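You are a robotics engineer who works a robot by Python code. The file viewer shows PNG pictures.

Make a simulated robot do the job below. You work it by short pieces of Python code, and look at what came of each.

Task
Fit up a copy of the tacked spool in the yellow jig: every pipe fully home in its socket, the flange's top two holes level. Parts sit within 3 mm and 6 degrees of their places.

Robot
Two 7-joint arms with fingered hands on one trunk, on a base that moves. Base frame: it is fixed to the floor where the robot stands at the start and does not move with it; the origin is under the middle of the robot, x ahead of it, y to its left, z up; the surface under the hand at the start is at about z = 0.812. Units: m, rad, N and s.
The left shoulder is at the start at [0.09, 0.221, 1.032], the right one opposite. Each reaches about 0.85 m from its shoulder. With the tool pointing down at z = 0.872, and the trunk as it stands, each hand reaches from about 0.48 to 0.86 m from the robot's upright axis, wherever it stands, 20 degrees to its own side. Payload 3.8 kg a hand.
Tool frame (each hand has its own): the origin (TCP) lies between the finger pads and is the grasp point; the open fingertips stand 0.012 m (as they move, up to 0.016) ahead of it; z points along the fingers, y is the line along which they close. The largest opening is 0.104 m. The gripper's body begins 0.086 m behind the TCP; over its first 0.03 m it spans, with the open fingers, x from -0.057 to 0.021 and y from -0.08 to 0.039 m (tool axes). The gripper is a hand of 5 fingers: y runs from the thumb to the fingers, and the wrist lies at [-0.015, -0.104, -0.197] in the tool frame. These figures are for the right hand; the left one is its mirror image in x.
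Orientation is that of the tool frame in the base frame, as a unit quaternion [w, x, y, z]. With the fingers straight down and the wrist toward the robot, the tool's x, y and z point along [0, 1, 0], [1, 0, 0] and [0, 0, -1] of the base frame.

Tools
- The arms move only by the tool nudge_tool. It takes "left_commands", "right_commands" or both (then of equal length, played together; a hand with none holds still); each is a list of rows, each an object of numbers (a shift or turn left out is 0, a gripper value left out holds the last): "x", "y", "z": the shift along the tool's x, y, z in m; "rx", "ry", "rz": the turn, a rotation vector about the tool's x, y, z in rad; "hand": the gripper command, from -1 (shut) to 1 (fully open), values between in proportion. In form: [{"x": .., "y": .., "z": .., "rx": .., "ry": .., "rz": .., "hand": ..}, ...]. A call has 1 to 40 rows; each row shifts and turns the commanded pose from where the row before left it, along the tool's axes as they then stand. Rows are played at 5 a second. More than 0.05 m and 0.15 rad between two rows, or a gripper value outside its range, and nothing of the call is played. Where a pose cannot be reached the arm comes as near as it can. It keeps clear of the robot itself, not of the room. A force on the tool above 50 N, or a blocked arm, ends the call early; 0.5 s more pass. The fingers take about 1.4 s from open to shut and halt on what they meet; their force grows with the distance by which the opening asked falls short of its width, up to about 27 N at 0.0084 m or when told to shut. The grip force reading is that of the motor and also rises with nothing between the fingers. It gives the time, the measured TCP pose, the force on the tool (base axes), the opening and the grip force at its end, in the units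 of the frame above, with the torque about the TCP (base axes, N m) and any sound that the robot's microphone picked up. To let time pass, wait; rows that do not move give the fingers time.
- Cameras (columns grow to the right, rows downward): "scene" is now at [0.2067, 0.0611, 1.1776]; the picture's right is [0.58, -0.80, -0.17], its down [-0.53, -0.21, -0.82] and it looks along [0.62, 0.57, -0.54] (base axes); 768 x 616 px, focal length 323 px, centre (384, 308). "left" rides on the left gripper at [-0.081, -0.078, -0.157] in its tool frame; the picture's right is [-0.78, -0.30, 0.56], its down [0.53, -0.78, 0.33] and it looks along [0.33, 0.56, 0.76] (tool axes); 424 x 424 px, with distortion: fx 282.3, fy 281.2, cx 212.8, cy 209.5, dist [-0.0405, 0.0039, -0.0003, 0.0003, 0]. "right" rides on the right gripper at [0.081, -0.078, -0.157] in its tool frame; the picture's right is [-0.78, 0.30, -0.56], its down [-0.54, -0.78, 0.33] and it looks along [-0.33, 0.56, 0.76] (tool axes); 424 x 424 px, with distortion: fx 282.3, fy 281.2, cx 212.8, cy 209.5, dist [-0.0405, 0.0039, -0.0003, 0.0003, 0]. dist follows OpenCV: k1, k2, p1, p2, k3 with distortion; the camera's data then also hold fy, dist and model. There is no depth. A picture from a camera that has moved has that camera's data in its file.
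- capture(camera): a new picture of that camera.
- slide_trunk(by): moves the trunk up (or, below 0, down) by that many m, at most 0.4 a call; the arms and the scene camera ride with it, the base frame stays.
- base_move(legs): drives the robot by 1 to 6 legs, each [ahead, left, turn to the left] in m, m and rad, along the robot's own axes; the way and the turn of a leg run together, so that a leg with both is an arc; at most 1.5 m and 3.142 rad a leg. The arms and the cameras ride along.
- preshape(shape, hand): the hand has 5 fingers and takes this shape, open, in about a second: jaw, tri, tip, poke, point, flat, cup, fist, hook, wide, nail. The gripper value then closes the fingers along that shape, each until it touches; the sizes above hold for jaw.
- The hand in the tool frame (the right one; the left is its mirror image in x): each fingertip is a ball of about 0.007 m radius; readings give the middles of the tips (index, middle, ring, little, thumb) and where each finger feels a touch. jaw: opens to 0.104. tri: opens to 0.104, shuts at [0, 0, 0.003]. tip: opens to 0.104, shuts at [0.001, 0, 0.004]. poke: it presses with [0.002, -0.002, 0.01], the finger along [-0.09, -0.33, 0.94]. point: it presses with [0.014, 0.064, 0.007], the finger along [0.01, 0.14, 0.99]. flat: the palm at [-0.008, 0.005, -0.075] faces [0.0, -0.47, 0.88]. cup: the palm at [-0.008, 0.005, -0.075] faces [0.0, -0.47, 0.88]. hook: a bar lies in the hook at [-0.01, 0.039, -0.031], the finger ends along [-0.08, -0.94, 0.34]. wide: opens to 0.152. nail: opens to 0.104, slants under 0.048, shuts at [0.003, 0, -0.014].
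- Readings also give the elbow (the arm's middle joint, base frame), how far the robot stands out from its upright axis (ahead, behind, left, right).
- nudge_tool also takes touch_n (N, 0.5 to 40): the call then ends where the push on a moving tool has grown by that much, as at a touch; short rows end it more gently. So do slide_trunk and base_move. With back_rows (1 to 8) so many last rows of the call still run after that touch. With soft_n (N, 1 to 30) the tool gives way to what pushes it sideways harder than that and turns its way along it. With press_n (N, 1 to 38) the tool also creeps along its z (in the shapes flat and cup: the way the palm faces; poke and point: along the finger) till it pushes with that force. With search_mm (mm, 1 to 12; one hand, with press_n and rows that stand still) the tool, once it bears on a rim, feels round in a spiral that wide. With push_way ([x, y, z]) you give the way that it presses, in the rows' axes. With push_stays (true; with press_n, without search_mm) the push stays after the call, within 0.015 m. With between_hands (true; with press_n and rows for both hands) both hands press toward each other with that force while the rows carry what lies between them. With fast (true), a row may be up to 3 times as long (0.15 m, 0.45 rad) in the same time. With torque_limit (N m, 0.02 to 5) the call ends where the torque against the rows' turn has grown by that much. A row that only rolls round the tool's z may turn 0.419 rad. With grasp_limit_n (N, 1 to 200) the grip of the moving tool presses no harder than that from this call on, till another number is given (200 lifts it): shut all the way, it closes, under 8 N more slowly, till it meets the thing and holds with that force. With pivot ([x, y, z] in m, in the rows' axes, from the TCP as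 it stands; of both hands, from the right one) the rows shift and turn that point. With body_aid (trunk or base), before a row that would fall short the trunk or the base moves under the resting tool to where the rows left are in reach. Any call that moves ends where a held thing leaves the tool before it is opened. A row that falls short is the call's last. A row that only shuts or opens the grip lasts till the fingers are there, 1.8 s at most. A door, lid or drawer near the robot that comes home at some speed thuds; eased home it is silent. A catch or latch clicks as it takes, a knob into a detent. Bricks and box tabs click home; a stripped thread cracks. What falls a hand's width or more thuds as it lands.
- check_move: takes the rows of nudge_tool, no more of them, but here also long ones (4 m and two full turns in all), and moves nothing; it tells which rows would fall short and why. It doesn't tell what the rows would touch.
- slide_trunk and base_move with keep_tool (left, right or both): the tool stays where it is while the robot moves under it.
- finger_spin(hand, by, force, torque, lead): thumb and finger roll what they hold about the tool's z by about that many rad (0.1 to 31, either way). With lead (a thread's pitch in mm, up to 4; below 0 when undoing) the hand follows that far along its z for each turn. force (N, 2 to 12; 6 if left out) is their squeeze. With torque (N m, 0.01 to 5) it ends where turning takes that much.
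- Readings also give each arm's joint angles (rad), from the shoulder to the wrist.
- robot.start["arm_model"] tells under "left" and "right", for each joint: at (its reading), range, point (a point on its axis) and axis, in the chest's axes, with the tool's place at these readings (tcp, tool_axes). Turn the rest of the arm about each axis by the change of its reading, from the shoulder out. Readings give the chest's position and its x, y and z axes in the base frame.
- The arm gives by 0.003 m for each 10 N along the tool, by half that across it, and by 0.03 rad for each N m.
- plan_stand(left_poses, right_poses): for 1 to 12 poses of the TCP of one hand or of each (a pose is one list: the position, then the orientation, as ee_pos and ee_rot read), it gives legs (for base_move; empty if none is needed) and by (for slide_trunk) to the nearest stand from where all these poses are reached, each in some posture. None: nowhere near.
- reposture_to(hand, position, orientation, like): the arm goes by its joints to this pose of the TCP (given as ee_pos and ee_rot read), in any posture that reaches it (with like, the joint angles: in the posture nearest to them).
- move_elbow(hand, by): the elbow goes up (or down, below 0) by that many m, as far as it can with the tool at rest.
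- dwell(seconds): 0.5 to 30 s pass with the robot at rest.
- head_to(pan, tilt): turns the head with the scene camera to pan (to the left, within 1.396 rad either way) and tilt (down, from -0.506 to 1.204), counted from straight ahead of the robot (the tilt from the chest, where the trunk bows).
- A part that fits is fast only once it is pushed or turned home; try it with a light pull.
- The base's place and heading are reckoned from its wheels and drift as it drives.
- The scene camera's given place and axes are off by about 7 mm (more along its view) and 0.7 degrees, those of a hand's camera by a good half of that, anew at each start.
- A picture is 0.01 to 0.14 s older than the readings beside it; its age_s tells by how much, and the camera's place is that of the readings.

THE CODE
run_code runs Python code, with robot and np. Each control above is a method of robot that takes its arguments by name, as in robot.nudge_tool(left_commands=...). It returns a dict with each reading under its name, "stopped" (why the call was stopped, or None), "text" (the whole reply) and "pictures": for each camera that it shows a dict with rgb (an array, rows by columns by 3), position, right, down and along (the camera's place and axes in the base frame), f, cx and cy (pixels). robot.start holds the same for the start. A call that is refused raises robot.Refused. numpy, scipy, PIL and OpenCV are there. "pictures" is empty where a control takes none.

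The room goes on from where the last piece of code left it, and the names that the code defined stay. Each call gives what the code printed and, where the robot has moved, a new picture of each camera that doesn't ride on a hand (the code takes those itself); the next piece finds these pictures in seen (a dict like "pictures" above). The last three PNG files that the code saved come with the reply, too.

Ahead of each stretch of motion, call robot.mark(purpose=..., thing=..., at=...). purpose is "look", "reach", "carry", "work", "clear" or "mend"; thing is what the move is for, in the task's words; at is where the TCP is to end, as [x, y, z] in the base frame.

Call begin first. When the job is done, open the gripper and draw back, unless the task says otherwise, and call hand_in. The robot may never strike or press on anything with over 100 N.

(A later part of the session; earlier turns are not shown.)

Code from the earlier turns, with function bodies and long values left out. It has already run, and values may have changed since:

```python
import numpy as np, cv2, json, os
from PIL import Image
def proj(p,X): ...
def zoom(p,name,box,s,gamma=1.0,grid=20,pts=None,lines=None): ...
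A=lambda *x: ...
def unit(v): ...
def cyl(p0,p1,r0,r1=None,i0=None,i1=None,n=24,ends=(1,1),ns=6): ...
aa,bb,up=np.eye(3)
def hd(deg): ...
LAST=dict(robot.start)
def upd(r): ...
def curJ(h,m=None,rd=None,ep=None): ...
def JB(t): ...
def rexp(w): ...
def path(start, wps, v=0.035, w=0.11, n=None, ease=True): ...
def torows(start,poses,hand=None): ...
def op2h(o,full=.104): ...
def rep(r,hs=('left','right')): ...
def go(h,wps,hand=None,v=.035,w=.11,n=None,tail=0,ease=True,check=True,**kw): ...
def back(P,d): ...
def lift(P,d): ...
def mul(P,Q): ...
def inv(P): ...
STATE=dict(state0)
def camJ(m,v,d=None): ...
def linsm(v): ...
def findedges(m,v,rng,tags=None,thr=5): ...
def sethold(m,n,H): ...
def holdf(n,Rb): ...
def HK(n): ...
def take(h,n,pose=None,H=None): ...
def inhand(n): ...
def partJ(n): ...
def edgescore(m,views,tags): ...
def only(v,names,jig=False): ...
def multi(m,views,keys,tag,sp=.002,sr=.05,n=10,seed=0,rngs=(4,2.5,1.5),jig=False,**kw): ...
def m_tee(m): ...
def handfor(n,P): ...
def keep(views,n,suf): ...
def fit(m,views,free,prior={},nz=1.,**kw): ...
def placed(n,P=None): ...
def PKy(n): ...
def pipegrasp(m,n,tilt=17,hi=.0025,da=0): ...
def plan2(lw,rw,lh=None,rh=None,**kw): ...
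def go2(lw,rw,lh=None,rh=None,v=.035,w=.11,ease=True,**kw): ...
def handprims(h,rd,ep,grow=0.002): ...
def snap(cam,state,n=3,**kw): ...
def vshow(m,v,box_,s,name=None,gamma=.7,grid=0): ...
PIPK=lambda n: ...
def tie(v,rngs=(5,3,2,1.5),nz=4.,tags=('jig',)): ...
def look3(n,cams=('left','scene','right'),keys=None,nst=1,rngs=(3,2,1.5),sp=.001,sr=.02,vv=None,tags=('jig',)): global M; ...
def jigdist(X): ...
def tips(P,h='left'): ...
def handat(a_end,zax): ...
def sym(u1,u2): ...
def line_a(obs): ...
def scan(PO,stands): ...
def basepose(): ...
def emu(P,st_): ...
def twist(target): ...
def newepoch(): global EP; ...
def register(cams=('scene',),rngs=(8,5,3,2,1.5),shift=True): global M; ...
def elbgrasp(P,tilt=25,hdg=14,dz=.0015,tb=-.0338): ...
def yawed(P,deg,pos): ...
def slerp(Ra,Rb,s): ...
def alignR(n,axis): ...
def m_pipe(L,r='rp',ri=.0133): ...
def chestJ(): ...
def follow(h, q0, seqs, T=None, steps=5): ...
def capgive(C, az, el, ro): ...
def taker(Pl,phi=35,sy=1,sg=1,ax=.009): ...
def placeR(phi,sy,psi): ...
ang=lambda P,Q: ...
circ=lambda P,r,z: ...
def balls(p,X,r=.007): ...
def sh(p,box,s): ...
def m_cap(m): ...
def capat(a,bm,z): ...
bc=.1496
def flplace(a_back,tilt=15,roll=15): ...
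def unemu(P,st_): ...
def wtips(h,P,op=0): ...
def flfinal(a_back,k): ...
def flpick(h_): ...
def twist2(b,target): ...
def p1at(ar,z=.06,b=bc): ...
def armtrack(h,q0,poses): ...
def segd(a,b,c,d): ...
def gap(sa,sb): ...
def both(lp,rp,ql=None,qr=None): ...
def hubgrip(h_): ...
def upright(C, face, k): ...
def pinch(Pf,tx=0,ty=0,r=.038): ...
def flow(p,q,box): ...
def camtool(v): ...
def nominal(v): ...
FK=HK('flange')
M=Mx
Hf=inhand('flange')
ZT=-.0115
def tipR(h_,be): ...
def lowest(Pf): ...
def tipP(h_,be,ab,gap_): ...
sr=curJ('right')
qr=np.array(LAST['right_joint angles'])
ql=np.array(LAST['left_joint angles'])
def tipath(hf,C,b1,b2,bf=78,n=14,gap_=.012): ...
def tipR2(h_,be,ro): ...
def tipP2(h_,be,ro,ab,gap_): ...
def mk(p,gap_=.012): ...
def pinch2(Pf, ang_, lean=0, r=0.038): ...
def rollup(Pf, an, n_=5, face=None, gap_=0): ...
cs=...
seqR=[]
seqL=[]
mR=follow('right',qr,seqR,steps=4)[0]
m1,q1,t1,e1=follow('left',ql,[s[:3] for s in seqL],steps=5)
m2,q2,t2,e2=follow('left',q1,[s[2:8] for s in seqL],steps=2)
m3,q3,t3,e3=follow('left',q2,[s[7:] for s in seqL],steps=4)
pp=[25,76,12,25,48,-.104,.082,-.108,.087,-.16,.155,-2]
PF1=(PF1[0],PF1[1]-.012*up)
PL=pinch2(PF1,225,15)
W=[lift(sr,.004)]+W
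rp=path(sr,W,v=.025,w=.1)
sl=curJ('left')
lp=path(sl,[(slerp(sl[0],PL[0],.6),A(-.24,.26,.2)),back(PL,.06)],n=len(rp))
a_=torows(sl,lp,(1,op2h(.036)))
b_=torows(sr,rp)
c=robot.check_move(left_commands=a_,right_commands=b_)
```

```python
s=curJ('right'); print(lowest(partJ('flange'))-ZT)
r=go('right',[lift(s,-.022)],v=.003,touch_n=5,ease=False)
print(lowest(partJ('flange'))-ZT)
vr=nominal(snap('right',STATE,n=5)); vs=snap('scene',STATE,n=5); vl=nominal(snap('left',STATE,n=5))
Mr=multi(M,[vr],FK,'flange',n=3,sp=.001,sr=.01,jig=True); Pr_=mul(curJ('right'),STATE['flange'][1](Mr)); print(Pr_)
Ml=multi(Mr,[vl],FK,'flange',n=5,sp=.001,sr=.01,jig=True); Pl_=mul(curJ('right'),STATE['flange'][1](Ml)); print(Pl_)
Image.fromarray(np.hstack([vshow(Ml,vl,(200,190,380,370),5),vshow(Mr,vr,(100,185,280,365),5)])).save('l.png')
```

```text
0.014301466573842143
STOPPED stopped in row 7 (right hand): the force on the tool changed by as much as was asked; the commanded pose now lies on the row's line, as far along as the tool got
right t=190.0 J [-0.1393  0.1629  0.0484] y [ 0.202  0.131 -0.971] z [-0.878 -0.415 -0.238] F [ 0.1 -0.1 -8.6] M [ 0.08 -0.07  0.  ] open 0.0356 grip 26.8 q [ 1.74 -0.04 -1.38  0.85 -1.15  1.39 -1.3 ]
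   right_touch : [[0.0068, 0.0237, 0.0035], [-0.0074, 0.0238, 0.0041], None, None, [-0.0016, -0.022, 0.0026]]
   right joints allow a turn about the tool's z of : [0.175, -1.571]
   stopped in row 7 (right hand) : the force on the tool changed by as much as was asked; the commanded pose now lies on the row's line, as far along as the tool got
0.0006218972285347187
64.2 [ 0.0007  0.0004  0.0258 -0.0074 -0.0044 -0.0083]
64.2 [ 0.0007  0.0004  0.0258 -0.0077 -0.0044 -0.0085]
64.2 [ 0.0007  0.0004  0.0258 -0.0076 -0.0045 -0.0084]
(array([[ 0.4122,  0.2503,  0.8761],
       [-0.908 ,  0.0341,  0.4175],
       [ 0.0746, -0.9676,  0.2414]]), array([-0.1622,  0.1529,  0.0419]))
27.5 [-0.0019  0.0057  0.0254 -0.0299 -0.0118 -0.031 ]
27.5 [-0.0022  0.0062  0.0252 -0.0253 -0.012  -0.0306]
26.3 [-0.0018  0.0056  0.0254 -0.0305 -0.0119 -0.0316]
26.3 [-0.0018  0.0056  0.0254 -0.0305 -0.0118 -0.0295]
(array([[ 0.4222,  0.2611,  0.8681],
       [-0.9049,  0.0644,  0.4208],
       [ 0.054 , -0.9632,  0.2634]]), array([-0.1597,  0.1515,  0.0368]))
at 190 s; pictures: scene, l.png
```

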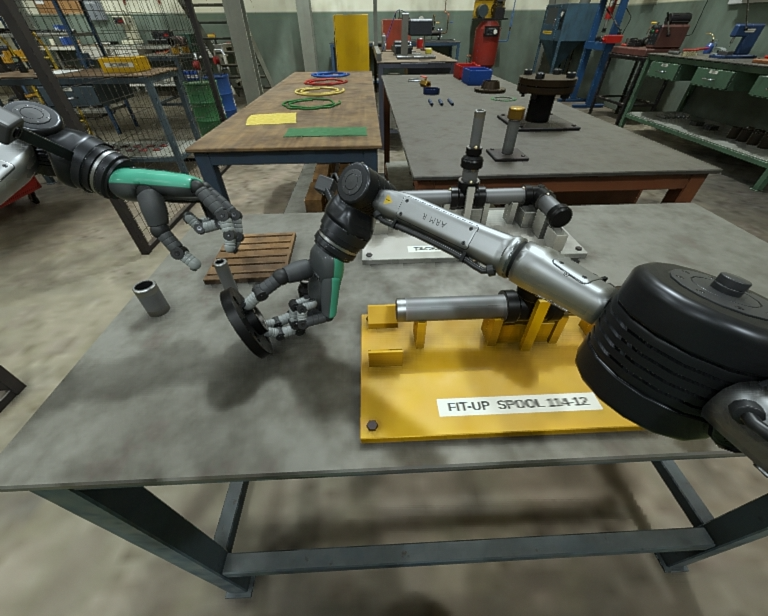

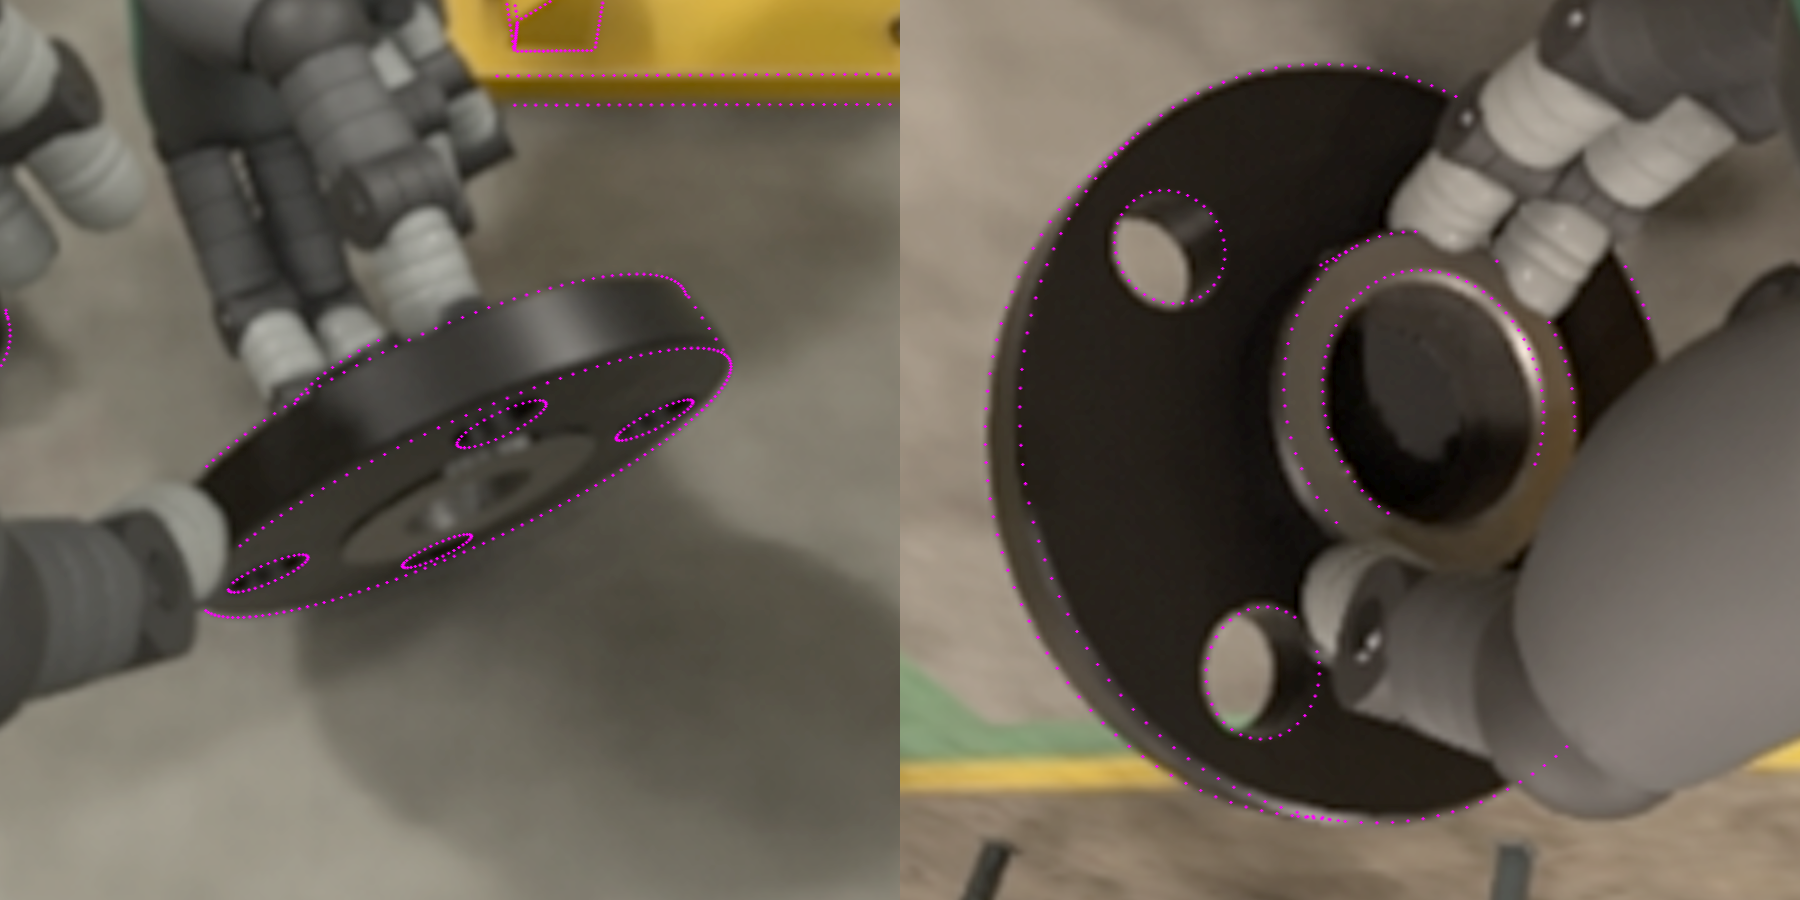

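```python
M=Mr
vt=dict(vl,nz=np.zeros(6)); vt['occ']=vl['occ']+[cyl(curJ('right')[1]+A(.1,.05,.05),curJ('right')[1]+A(.2,0,.17),.075)]
tie(vt,tags=('jig','grey','p5','red'),nz=4.); print('left shift by landmarks',np.round(1000*(camJ(M,vt)['position']-camJ(M,dict(vt,nz=0))['position']),1),np.round(vt['nz'][3:]*1000,1))
for sg in(.0007,.002):
    Ml=multi(M,[vl],FK[:3],'flange',n=3,sp=.001,jig=True,prior={k:(M[k],sg) for k in FK[:3]}); Pl_=mul(curJ('right'),STATE['flange'][1](Ml)); print(sg,Pl_[1]-Pr_[1],(Pl_[1]-Pr_[1])@Pr_[0][:,2])
tie(vs,nz=1.5); Ms=multi(M,[vs],FK[:3],'flange',n=3,sp=.001,jig=True,prior={k:(M[k],.002) for k in FK[:3]}); print('scene',mul(curJ('right'),STATE['flange'][1](Ms))[1]-Pr_[1])
print('ray',unit(Pr_[1]-camJ(M,vl)['position']))
Image.fromarray(np.hstack([vshow(Ml,vl,(200,190,380,370),5),vshow(Ms,vs,(160,220,310,370),6)])).save('l.png')
```

```text
left shift by landmarks [-0.5  0.2  1.2] [-3.1  4.  -0.3]
21.8 [0.0006 0.0005 0.0259]
21.8 [0.0006 0.0005 0.0259]
21.8 [0.0006 0.0005 0.0259]
0.0007 [-0.     -0.0001 -0.0002] -0.00013949247123691493
22.8 [0.0002 0.0013 0.0258]
22.8 [0.0002 0.0013 0.0258]
22.7 [0.0002 0.0013 0.0258]
0.002 [ 0.0004 -0.0003 -0.0009] 8.676344328444624e-06
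31.0 [0.0001 0.0013 0.0271]
31.0 [0.0001 0.0013 0.0271]
31.0 [0.0001 0.0013 0.0271]
scene [-0.0008 -0.0009 -0.0013]
ray [ 0.5316 -0.0869 -0.8426]
at 190 s; pictures: l.png
```

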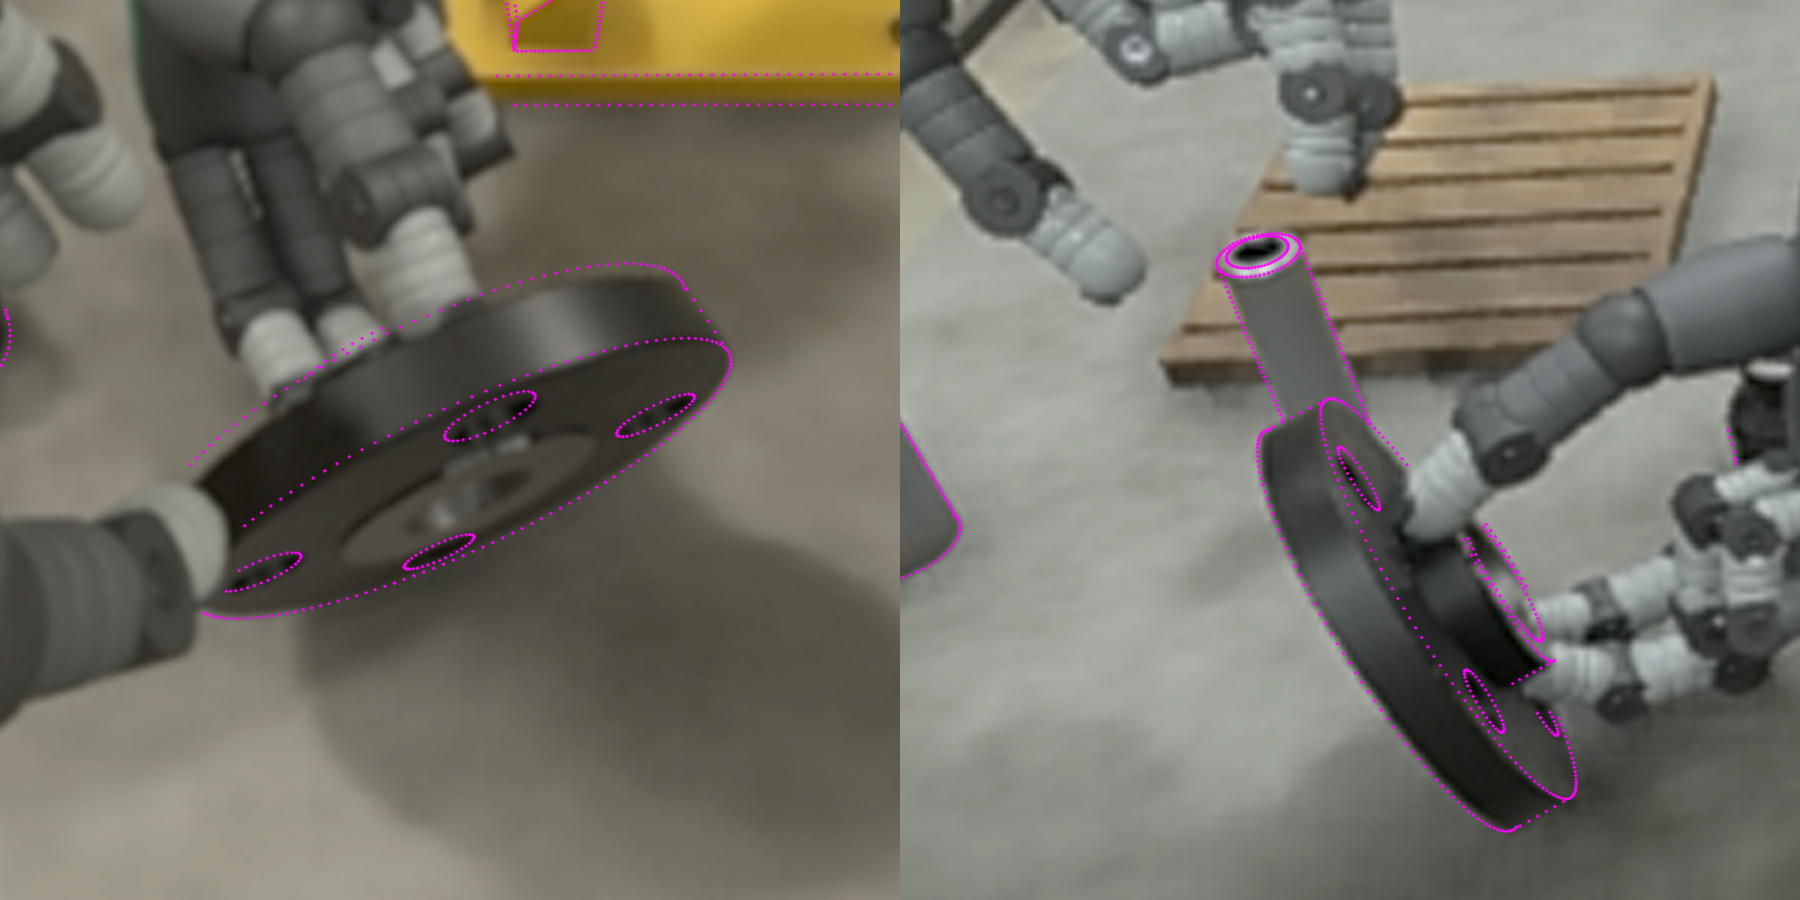

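```python
PF1=partJ('flange'); PF1=(PF1[0],PF1[1]+A(-.0004,-.0004,-.001)); PL=pinch2(PF1,225,15,r=.037); print(PL,PF1[0]@hd(225))
sl,sr=curJ('left'),curJ('right')
robot.mark(purpose='reach',thing='flange',at=JB(PL[1]))
lp=path(sl,[back(PL,.025),PL],v=.012); a_=torows(sl,lp,(op2h(.036),op2h(.030))); b_=torows(sr,path(sr,[lift(sr,-.001)],n=len(lp),ease=False))
c=robot.check_move(left_commands=a_,right_commands=b_); print(c['text'].split('\n')[0])
if 'short' not in c['text']:
    r=upd(robot.nudge_tool(left_commands=a_,right_commands=b_)); rep(r)
    vr=nominal(snap('right',STATE,n=5)); vs=snap('scene',STATE,n=5); vl=nominal(snap('left',STATE,n=5)); tie(vs,nz=1.5)
    Pc=partJ('flange'); TL=tips(curJ('left'),'left')[[0,1,4]]; X=(TL-Pc[1])@Pc[0]; print('left tips r,angle,h',np.c_[np.hypot(X[:,0],X[:,1]),np.degrees(np.arctan2(X[:,1],X[:,0]))%360,X[:,2]])
    def shf(v,box,s,P=None,X=None):
        p=camJ(M,v); P=P or partJ('flange'); L=[circ(P,.0537,0),circ(P,.0537,.0146)]+[circ((P[0],P[1]+.0398*P[0]@hd(90*k)),.008,0 if (p['position']-P[1])@P[0][:,2]<0 else .0146) for k in range(4)]
        return zoom(p,None,box,s,gamma=.55,grid=0,lines=L+balls(p,TL if X is None else X))
    Image.fromarray(np.hstack([shf(vl,(160,170,380,390),3),shf(vr,(80,190,280,410),3),shf(vs,(190,255,300,365),6)])).save('l.png')
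```

```text
(array([[-0.2318,  0.8761,  0.4229],
       [ 0.8035,  0.4175, -0.4245],
       [-0.5484,  0.2414, -0.8006]]), array([-0.175 ,  0.1799,  0.0688])) [-0.4684  0.618   0.6314]
every row is in reach
left t=192.0 J [-0.1756  0.1799  0.0699] y [0.876 0.415 0.244] z [ 0.423 -0.422 -0.802] F [-0.4 -0.7  0.3] M [-0.02 -0.02  0.  ] open 0.0315 grip 0.0 q [ 1.42  0.95 -0.92  1.22  2.27 -1.53 -0.68]
right t=192.0 J [-0.139   0.1632  0.0484] y [ 0.199  0.132 -0.971] z [-0.878 -0.416 -0.236] F [ 0.4 -0.  -6.9] M [ 0.1  -0.15  0.  ] open 0.0356 grip 26.6 q [ 1.74 -0.03 -1.38  0.85 -1.15  1.39 -1.3 ]
   right_touch : [[0.0081, 0.0254, 0.0036], [-0.0086, 0.0245, 0.0042], None, None, [-0.0002, -0.0217, 0.0027]]
   left joints allow a turn about the tool's z of : [0.698, -3.142]
   right joints allow a turn about the tool's z of : [0.175, -1.571]
left tips r,angle,h [[  0.0356 237.9901   0.0281]
 [  0.0406 212.9673   0.0284]
 [  0.0378 225.1648  -0.0183]]
at 192 s; pictures: scene, l.png
```

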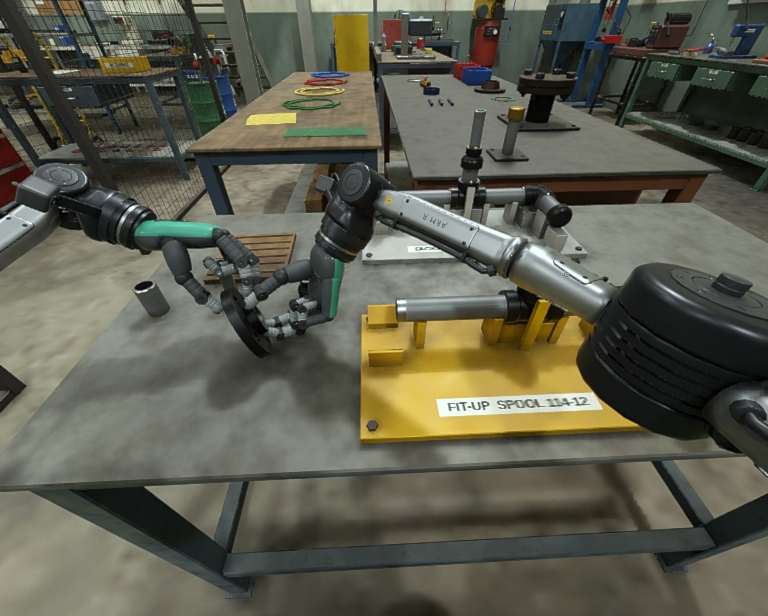

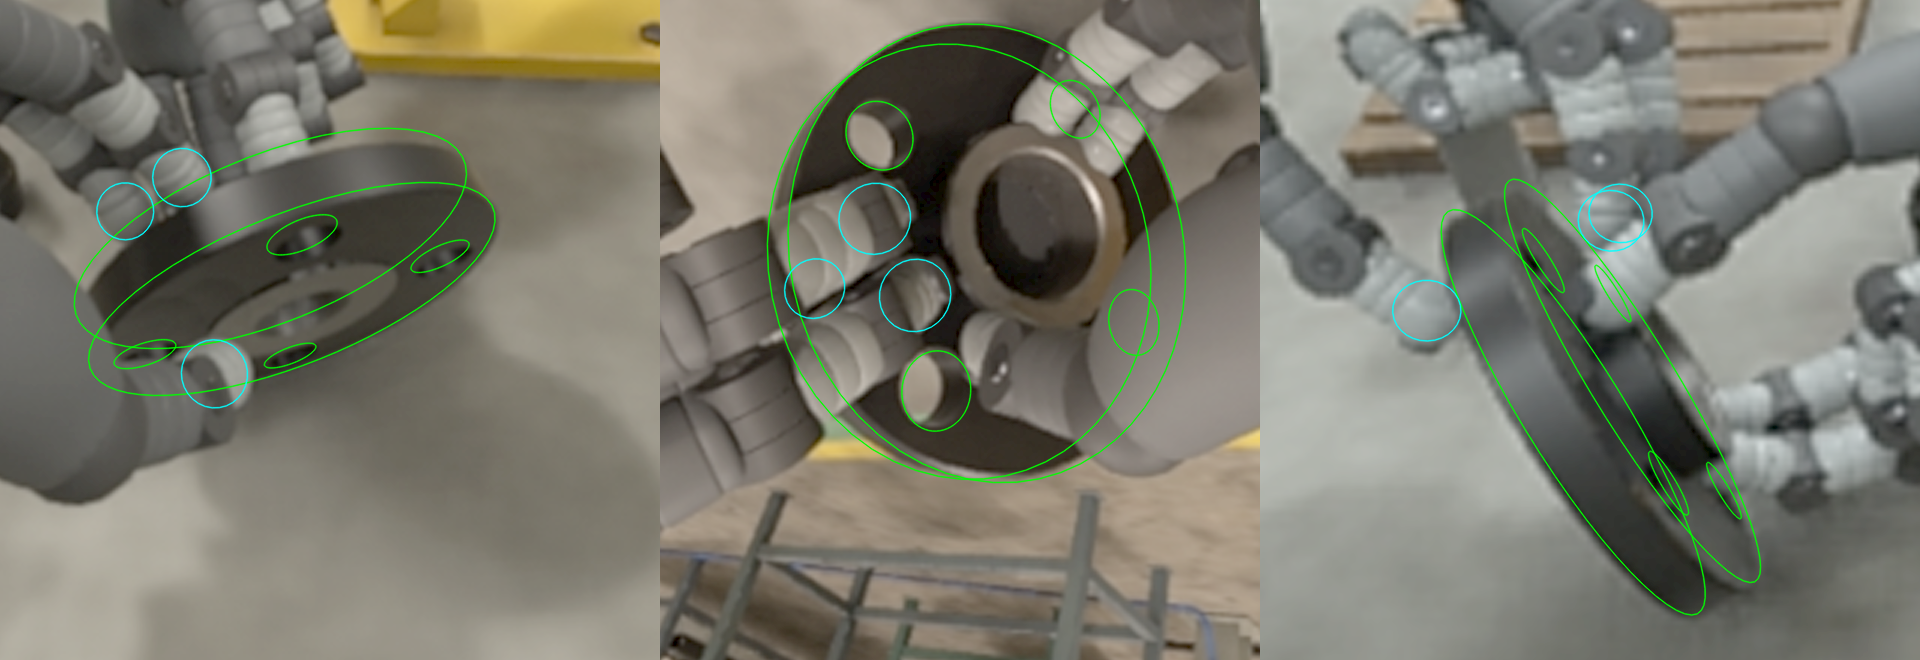

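```python
r=upd(robot.nudge_tool(left_commands=[dict(hand=-1.),dict(x=0.),dict(x=0.)])); rep(r); print(LAST['left_fingertips'])
vr=nominal(snap('right',STATE,n=5)); vs=snap('scene',STATE,n=5); vl=nominal(snap('left',STATE,n=5)); tie(vs,nz=1.5)
M=multi(M,[vr],FK,'flange',n=2,sp=.0005,sr=.01,jig=True,prior={k:(M[k],.002 if k[-2]=='h' else .02) for k in FK})
Pc=partJ('flange'); TL=tips(curJ('left'),'left')[[0,1,4]]; X=(TL-Pc[1])@Pc[0]; print('left tips r,angle,h',np.c_[np.hypot(X[:,0],X[:,1]),np.degrees(np.arctan2(X[:,1],X[:,0]))%360,X[:,2]])
Image.fromarray(np.hstack([shf(vl,(160,170,380,390),3),shf(vr,(100,190,232,322),5),shf(vs,(190,255,300,365),6)])).save('l.png')
```

```text
left t=194.1 J [-0.1754  0.1801  0.0698] y [0.875 0.418 0.244] z [ 0.424 -0.419 -0.803] F [0.6 0.4 0.8] M [ 0.07 -0.04  0.05] open 0.0072 grip 26.6 q [ 1.42  0.95 -0.92  1.22  2.27 -1.53 -0.68]
right t=194.1 J [-0.1391  0.163   0.0484] y [ 0.199  0.132 -0.971] z [-0.878 -0.416 -0.236] F [-1.1 -1.4 -7.4] M [ 0.09 -0.09  0.01] open 0.0356 grip 26.8 q [ 1.74 -0.03 -1.38  0.86 -1.15  1.39 -1.3 ]
   left_mean force : [0.6, -0.16, 0.38]
   left_touch : [[-0.0084, 0.0074, 0.0038], [0.0049, 0.0074, 0.0039], None, None, [-0.0001, -0.0065, 0.002]]
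   right_mean force : [-0.71, 0.62, -6.8]
   right_touch : [[0.006, 0.0249, 0.004], [-0.0084, 0.0234, 0.0038], None, None, [-0.0001, -0.022, 0.0025]]
   left joints allow a turn about the tool's z of : [0.698, -3.142]
[[-0.0092, 0.011, 0.0044], [0.0045, 0.0109, 0.0035], [0.0239, -0.0067, -0.0616], [0.036, -0.0088, -0.0677], [-0.0002, -0.0109, 0.0022]]
56.9 [ 0.0009  0.0009  0.0255 -0.0138 -0.0018 -0.0011]
56.7 [ 0.0009  0.0009  0.0255 -0.014  -0.0019 -0.001 ]
left tips r,angle,h [[  0.0353 240.0978   0.017 ]
 [  0.0388 219.4575   0.0169]
 [  0.0387 226.7537  -0.0049]]
at 194 s; pictures: scene, l.png
```

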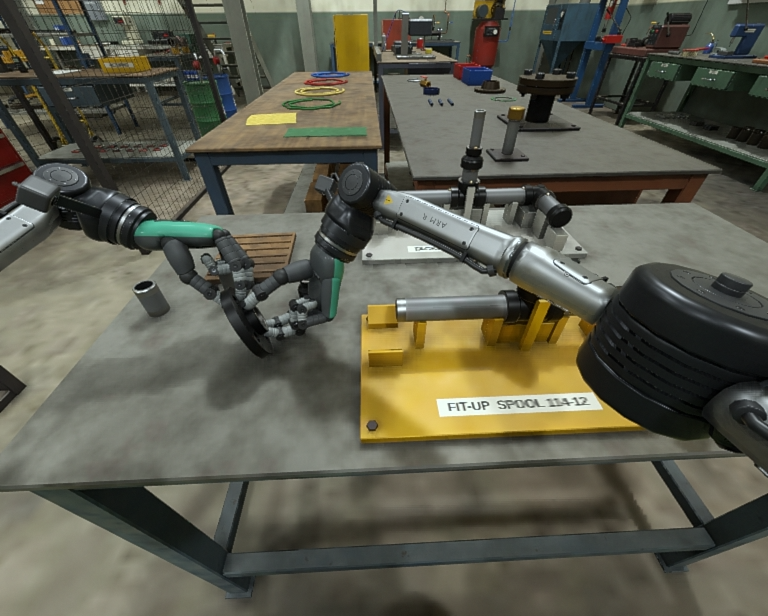

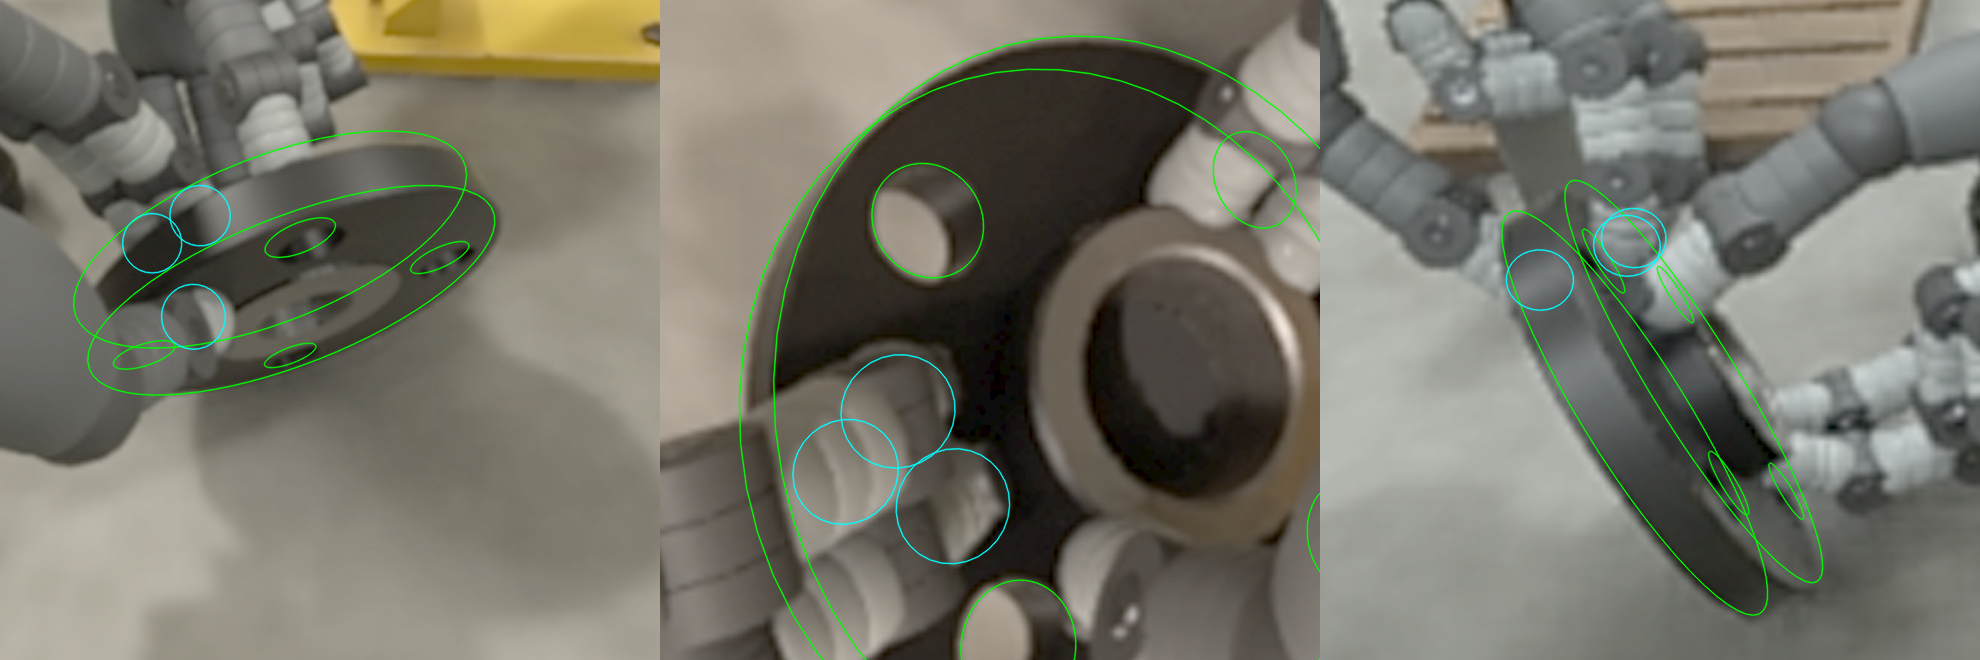

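```python
PF1=partJ('flange'); sr=curJ('right'); qr=np.array(LAST['right_joint angles'])
def camdir(P,X,h='right'):
    sx=1 if h=='right' else -1; c=P[1]+P[0]@A(.081*sx,-.078,-.157); d=P[0].T@(X-c)
    return 212+282*(d@A(-.7763,.2968*sx,-.5562*sx))/(d@A(-.3334*sx,.5556,.7617)),210+282*(d@A(-.535*sx,-.777,.33))/(d@A(-.3334*sx,.5556,.7617))
cs=[(pos,h_,be) for pos in(A(.42,.02,.24),A(.42,.08,.22),A(.45,.0,.2)) for h_ in(-20,0,20,40) for be in(30,50,70)]
seqs=[[sr,back(sr,.022),(sr[0],back(sr,.045)[1]+A(0,-.005,.05)),(slerp(sr[0],tipR(h_,be),.4),A(.05,.12,.2)),(tipR(h_,be),pos)] for pos,h_,be in cs]
m,q,tr,e=follow('right',qr,seqs,steps=5)
for i,c in enumerate(cs): print(c,'m %.2f tr %.2f'%(m[i],tr[i]),'flange at px',np.round(camdir(seqs[i][-1],A(.05,.15,.06))))
```

```text
(array([0.42, 0.02, 0.24]), -20, 30) m -0.04 tr 1.66 flange at px [-23. 515.]
(array([0.42, 0.02, 0.24]), -20, 50) m -0.01 tr 1.70 flange at px [ 45. 377.]
(array([0.42, 0.02, 0.24]), -20, 70) m 0.17 tr 1.85 flange at px [ 93. 289.]
(array([0.42, 0.02, 0.24]), 0, 30) m -0.03 tr 1.58 flange at px [-153.  470.]
(array([0.42, 0.02, 0.24]), 0, 50) m -0.02 tr 1.64 flange at px [-41. 334.]
(array([0.42, 0.02, 0.24]), 0, 70) m 0.00 tr 1.72 flange at px [ 26. 249.]
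(array([0.42, 0.02, 0.24]), 20, 30) m -0.02 tr 1.57 flange at px [-267.  368.]
(array([0.42, 0.02, 0.24]), 20, 50) m -0.03 tr 1.59 flange at px [-123.  260.]
(array([0.42, 0.02, 0.24]), 20, 70) m -0.04 tr 1.65 flange at px [-43. 186.]
(array([0.42, 0.02, 0.24]), 40, 30) m -0.01 tr 1.59 flange at px [-324.  214.]
(array([0.42, 0.02, 0.24]), 40, 50) m -0.03 tr 1.58 flange at px [-190.  147.]
(array([0.42, 0.02, 0.24]), 40, 70) m -0.05 tr 1.71 flange at px [-112.   86.]
(array([0.42, 0.08, 0.22]), -20, 30) m -0.01 tr 1.49 flange at px [ 32. 526.]
(array([0.42, 0.08, 0.22]), -20, 50) m 0.06 tr 1.59 flange at px [ 81. 393.]
(array([0.42, 0.08, 0.22]), -20, 70) m 0.23 tr 1.74 flange at px [121. 307.]
(array([0.42, 0.08, 0.22]), 0, 30) m -0.00 tr 1.48 flange at px [-98. 503.]
(array([0.42, 0.08, 0.22]), 0, 50) m 0.02 tr 1.53 flange at px [ -5. 362.]
(array([0.42, 0.08, 0.22]), 0, 70) m 0.06 tr 1.64 flange at px [ 54. 275.]
(array([0.42, 0.08, 0.22]), 20, 30) m 0.02 tr 1.47 flange at px [-225.  426.]
(array([0.42, 0.08, 0.22]), 20, 50) m -0.00 tr 1.53 flange at px [-91. 303.]
(array([0.42, 0.08, 0.22]), 20, 70) m -0.02 tr 1.59 flange at px [-15. 223.]
(array([0.42, 0.08, 0.22]), 40, 30) m 0.06 tr 1.52 flange at px [-314.  290.]
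(array([0.42, 0.08, 0.22]), 40, 50) m -0.01 tr 1.57 flange at px [-168.  207.]
(array([0.42, 0.08, 0.22]), 40, 70) m -0.05 tr 1.74 flange at px [-85. 142.]
(array([0.45, 0.  , 0.2 ]), -20, 30) m -0.04 tr 1.76 flange at px [-73. 593.]
(array([0.45, 0.  , 0.2 ]), -20, 50) m 0.01 tr 1.84 flange at px [ 17. 415.]
(array([0.45, 0.  , 0.2 ]), -20, 70) m 0.22 tr 1.98 flange at px [ 72. 314.]
(array([0.45, 0.  , 0.2 ]), 0, 30) m -0.03 tr 1.72 flange at px [-250.  546.]
(array([0.45, 0.  , 0.2 ]), 0, 50) m -0.01 tr 1.77 flange at px [-89. 369.]
(array([0.45, 0.  , 0.2 ]), 0, 70) m 0.02 tr 1.82 flange at px [ -6. 270.]
(array([0.45, 0.  , 0.2 ]), 20, 30) m -0.02 tr 1.72 flange at px [-417.  416.]
(array([0.45, 0.  , 0.2 ]), 20, 50) m -0.02 tr 1.72 flange at px [-199.  282.]
(array([0.45, 0.  , 0.2 ]), 20, 70) m -0.03 tr 1.73 flange at px [-92. 200.]
(array([0.45, 0.  , 0.2 ]), 40, 30) m -0.01 tr 1.73 flange at px [-507.  205.]
(array([0.45, 0.  , 0.2 ]), 40, 50) m -0.03 tr 1.69 flange at px [-299.  140.]
(array([0.45, 0.  , 0.2 ]), 40, 70) m -0.05 tr 1.74 flange at px [-191.   82.]
at 194 s; pictures: none, as the robot has not moved
```

```python
PF1=partJ('flange'); RP2=(tipR(-20,70),A(.42,.10,.23))
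robot.mark(purpose='clear',thing='flange',at=JB(RP2[1]))
ps=path(sr,[back(sr,.018),(sr[0],back(sr,.04)[1]+A(0,-.005,.06)),(slerp(sr[0],RP2[0],.35),A(.04,.13,.2)),RP2],v=.035)
ps=[back(sr,.006)]+path(back(sr,.006),[back(sr,.018),(sr[0],back(sr,.04)[1]+A(0,-.005,.06)),(slerp(sr[0],RP2[0],.35),A(.04,.13,.2)),RP2],v=.035)
rows=[dict(hand=op2h(.054))]+torows(sr,ps,op2h(.054))
c=robot.check_move(right_commands=rows); print(len(rows),c['text'].split('\n')[0])
if 'short' not in c['text']:
    take('left','flange',pose=(PF1[0],PF1[1]+A(-.0012,-.001,-.001)))
    r=upd(robot.nudge_tool(right_commands=rows)); rep(r); print(LAST['left_fingertips'])
    vr=nominal(snap('right',STATE,n=5)); vs=snap('scene',STATE,n=5); vl=nominal(snap('left',STATE,n=5)); tie(vs,nz=1.5); tie(vr)
    TL=tips(curJ('left'),'left')[[0,1,4]]
    Image.fromarray(np.hstack([shf(vl,(160,170,380,390),3),vshow(M,vr,(0,150,220,370),3),shf(vs,(190,255,300,365),6)])).save('l.png')
```

```text
22 every row is in reach
left t=200.5 J [-0.1749  0.1802  0.0691] y [0.876 0.415 0.246] z [ 0.425 -0.422 -0.801] F [ 0.7 -1.   0.5] M [ 0.07 -0.12 -0.05] open 0.007 grip 27.0 q [ 1.41  0.95 -0.92  1.21  2.27 -1.53 -0.69]
right t=200.5 J [0.4197 0.0972 0.2314] y [ 0.322 -0.113 -0.94 ] z [-0.881  0.327 -0.341] F [ 0.3 -0.4 -0.3] M [-0.   -0.01 -0.02] open 0.0542 grip 0.1 q [ 1.94  1.32 -1.13  1.43 -1.08  1.81 -1.  ]
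   left_touch : [[-0.0067, 0.0062, 0.0043], [0.0072, 0.0078, 0.0045], None, None, [0.0004, -0.0075, 0.0026]]
   right joints allow a turn about the tool's z of : [0.349, -1.745]
[[-0.0067, 0.0108, 0.0033], [0.0073, 0.0115, 0.0031], [0.0249, -0.0039, -0.0663], [0.037, -0.0058, -0.0717], [0.0006, -0.0114, 0.0023]]
at 200 s; pictures: scene, l.png
```

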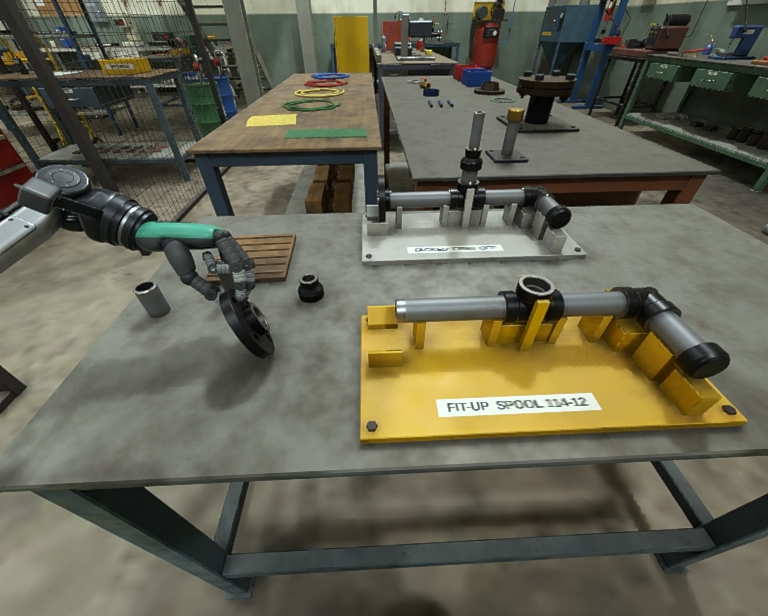

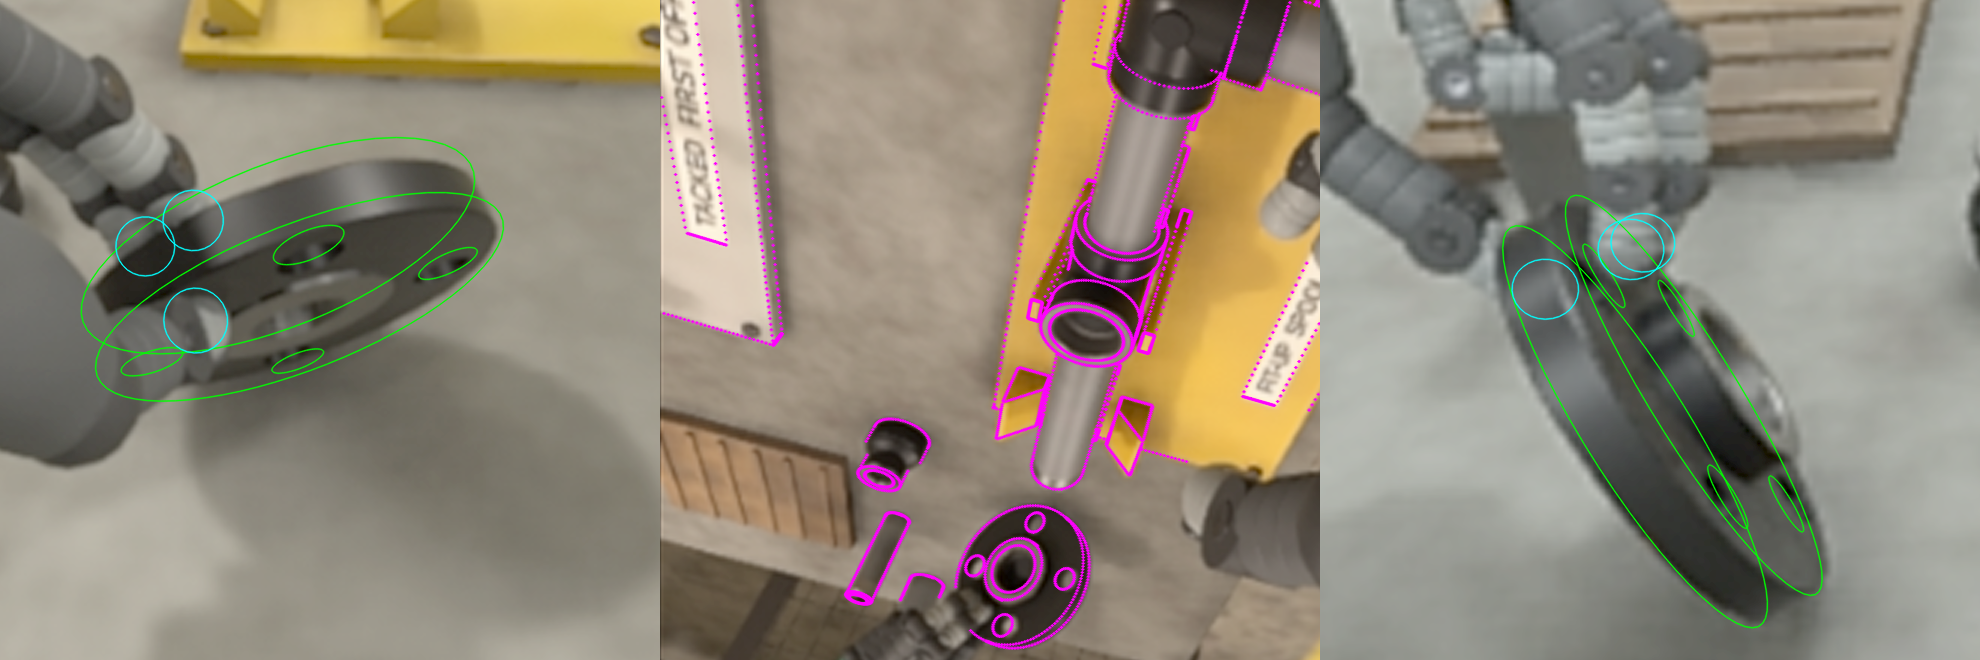

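```python
print(inhand('flange'))
M=multi(M,[vl,vs,vr],FK,'flange',n=8,sp=.001,sr=.03,jig=True); Pc=partJ('flange'); print(Pc,'lowest',lowest(Pc)); print(inhand('flange'))
TL=tips(curJ('left'),'left')[[0,1,4]]; X=(TL-Pc[1])@Pc[0]; print('left tips r,angle,h',np.c_[np.hypot(X[:,0],X[:,1]),np.degrees(np.arctan2(X[:,1],X[:,0]))%360,X[:,2]])
Image.fromarray(np.hstack([shf(vl,(160,170,380,390),3),shf(vr,(80,300,160,380),8.25),shf(vs,(190,255,300,365),6)])).save('l.png')
```

```text
(array([[-0.8708,  0.4916, -0.0028],
       [-0.0024,  0.0014,  1.    ],
       [ 0.4916,  0.8708, -0.    ]]), array([-0.0094, -0.0077,  0.0405]))
97.2 [-0.008  -0.0077  0.0412 -0.0587  0.0154  0.0529]
97.2 [-0.008  -0.0077  0.0412 -0.0589  0.0177  0.0527]
97.1 [-0.008  -0.0077  0.0412 -0.0587  0.0154  0.0525]
97.1 [-0.008  -0.0077  0.0411 -0.0586  0.0152  0.0518]
(array([[ 0.3953,  0.3197,  0.8612],
       [-0.9165,  0.0747,  0.3929],
       [ 0.0613, -0.9446,  0.3225]]), array([-0.1623,  0.1532,  0.0386])) lowest -0.012541163148317658
(array([[-0.8625,  0.5029, -0.0561],
       [-0.019 ,  0.0786,  0.9967],
       [ 0.5056,  0.8608, -0.0583]]), array([-0.008 , -0.0077,  0.0412]))
left tips r,angle,h [[  0.0368 235.9605   0.0206]
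 [  0.0404 215.72     0.0205]
 [  0.0399 227.4902  -0.0019]]
at 200 s; pictures: l.png
```

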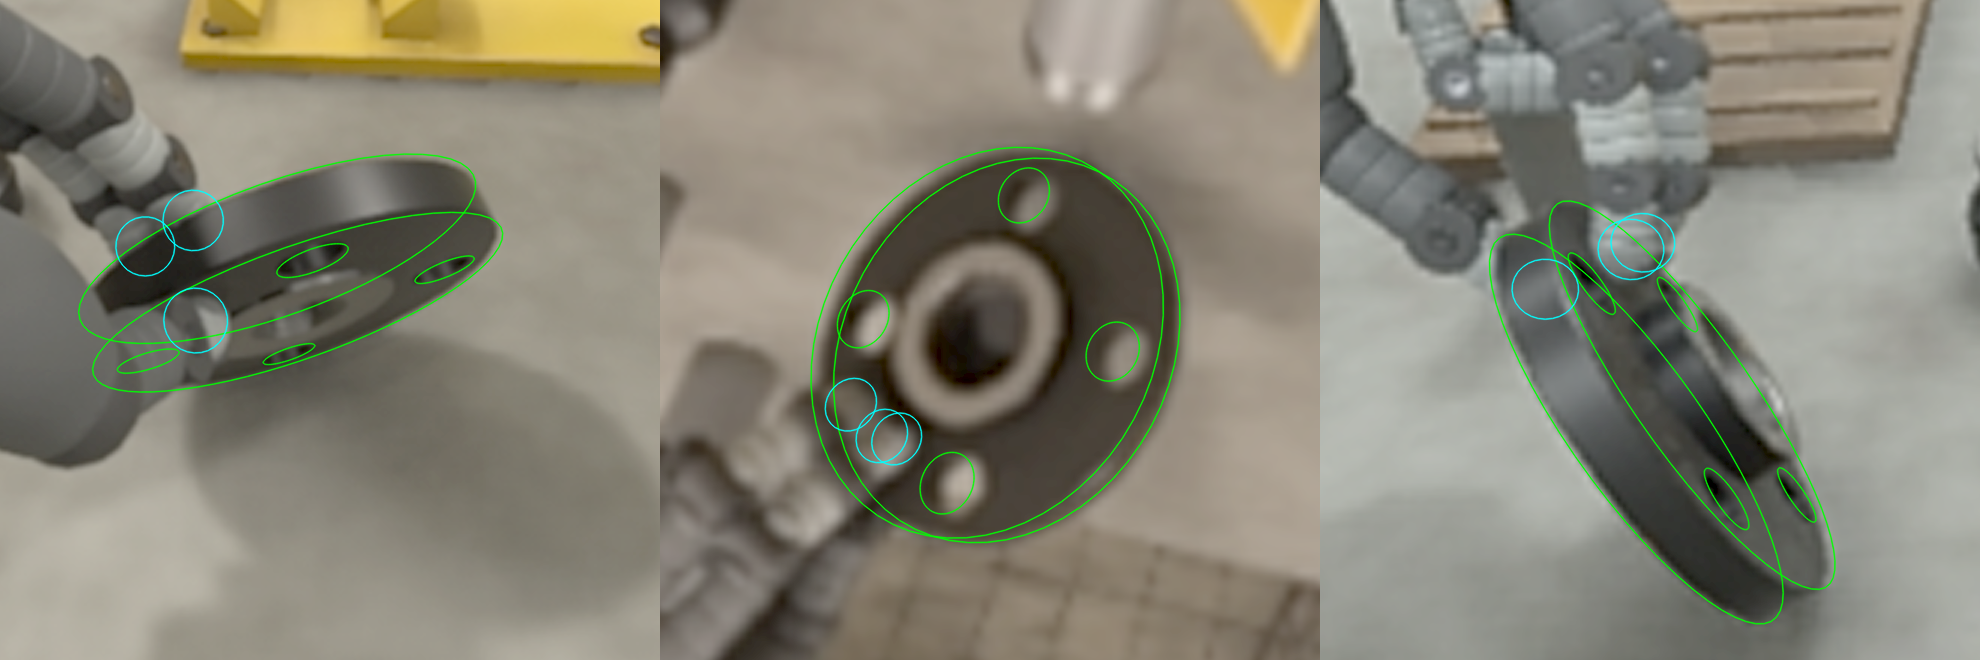

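```python
Hc_=inhand('flange'); n_=Hc_[0][:,2]; w=np.cross(n_,A(0,1,0)); Rid=rexp(unit(w)*np.arcsin(np.linalg.norm(w)))@Hc_[0]
piv=A(0,0,.003); Hid=(Rid,piv+Rid@Hc_[0].T@(Hc_[1]-piv)); Hid=(Hid[0],A(Hid[1][0],-.0073,Hid[1][2])); print(Hid)
FRs=rollup(Pc,225,n_=6); wps=[mul(P,inv((slerp(Hc_[0],Hid[0],s),Hc_[1]+(Hid[1]-Hc_[1])*s))) for P,s in zip(FRs,np.arange(1,7)/6)]
print(FRs[-1],wps[-1]); print([round(lowest(P),4) for P in FRs])
s=curJ('left'); ps=path(s,wps,v=.012,w=.08); ps+=[lift(ps[-1],d) for d in(.0012,.0027,.0042,.0057,.0072,.0085)]
rows=torows(s,ps)+[dict(x=0.)]*2
c=robot.check_move(left_commands=rows); print(len(rows),c['text'].split('\n')[0])
if 'short' not in c['text']:
    robot.mark(purpose='carry',thing='flange',at=JB(A(.025,.14,.10)))
    r=upd(robot.nudge_tool(left_commands=rows)); rep(r,('left',)); print(LAST['left_fingertips'])
    take('left','flange',H=Hid)
    vr=nominal(snap('right',STATE,n=5)); vs=snap('scene',STATE,n=5); vl=nominal(snap('left',STATE,n=5)); tie(vs,nz=1.5); tie(vr)
    M=multi(M,[vl,vs,vr],FK,'flange',n=8,sp=.001,sr=.03,jig=True); Pc=partJ('flange'); print(Pc,'lowest',lowest(Pc)); print('top',Pc[0]@hd(225))
    TL=tips(curJ('left'),'left')[[0,1,4]]; X=(TL-Pc[1])@Pc[0]; print('left tips r,angle,h',np.c_[np.hypot(X[:,0],X[:,1]),np.degrees(np.arctan2(X[:,1],X[:,0]))%360,X[:,2]])
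    def boxat(v,X,h):
        u=proj(camJ(M,v),X); return (int(u[0])-h,int(u[1])-h,int(u[0])+h,int(u[1])+h)
    Image.fromarray(np.hstack([shf(vl,boxat(vl,Pc[1],110),3),shf(vr,boxat(vr,Pc[1],40),8.25),shf(vs,boxat(vs,Pc[1],55),6)])).save('l.png')
```

```text
(array([[-0.8631,  0.5051,  0.    ],
       [ 0.    , -0.    ,  1.    ],
       [ 0.5051,  0.8631, -0.    ]]), array([-0.0085, -0.0073,  0.0407]))
(array([[ 0.2935, -0.2935,  0.9098],
       [-0.6433,  0.6433,  0.4151],
       [-0.7071, -0.7071, -0.    ]]), array([-0.1274,  0.1187,  0.0415])) (array([[-0.4016,  0.9098, -0.1051],
       [ 0.8801,  0.4151,  0.2303],
       [ 0.2531, -0.    , -0.9674]]), array([-0.1199,  0.1198,  0.083 ]))
[np.float64(-0.0125), np.float64(-0.0125), np.float64(-0.0125), np.float64(-0.0125), np.float64(-0.0125), np.float64(-0.0125)]
21 every row is in reach
left t=205.9 J [-0.1203  0.1199  0.0913] y [ 0.909  0.416 -0.005] z [-0.109  0.229 -0.967] F [-1.6 -0.8 -8.6] M [ 0.02 -0.04  0.  ] open 0.0059 grip 27.1 q [ 1.53  1.23 -0.99  2.18  1.49 -1.18 -0.2 ]
   left_mean force : [0.29, 0.05, -8.99]
   left_touch : [[-0.0097, 0.0071, 0.0027], [0.0071, 0.0072, 0.0039], None, None, [0.0013, -0.0083, 0.0027]]
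   right_mean force : [0.08, 0.04, -0.19]
   left joints allow a turn about the tool's z of : [2.967, -2.793]
[[-0.0091, 0.0105, 0.0029], [0.0061, 0.0106, 0.0039], [0.0249, -0.0039, -0.0663], [0.037, -0.0058, -0.0717], [0.0006, -0.0114, 0.0023]]
133.9 [-0.0069 -0.0114  0.0424  0.0386  0.0092  0.0932]
129.8 [-0.0069 -0.0114  0.0424  0.0387  0.0091  0.0921]
128.1 [-0.0072 -0.0113  0.0423  0.0441  0.0099  0.092 ]
127.3 [-0.0071 -0.0114  0.0424  0.0394  0.0074  0.0902]
(array([[ 0.1961, -0.2867,  0.9378],
       [-0.6761,  0.6531,  0.341 ],
       [-0.7102, -0.7009, -0.0657]]), array([-0.1325,  0.1188,  0.0486])) lowest -0.0062678491320554705
top [0.064  0.0163 0.9978]
left tips r,angle,h [[  0.0403 239.5071   0.0204]
 [  0.042  218.3978   0.0192]
 [  0.0407 228.7235  -0.0023]]
at 206 s; pictures: scene, l.png
```

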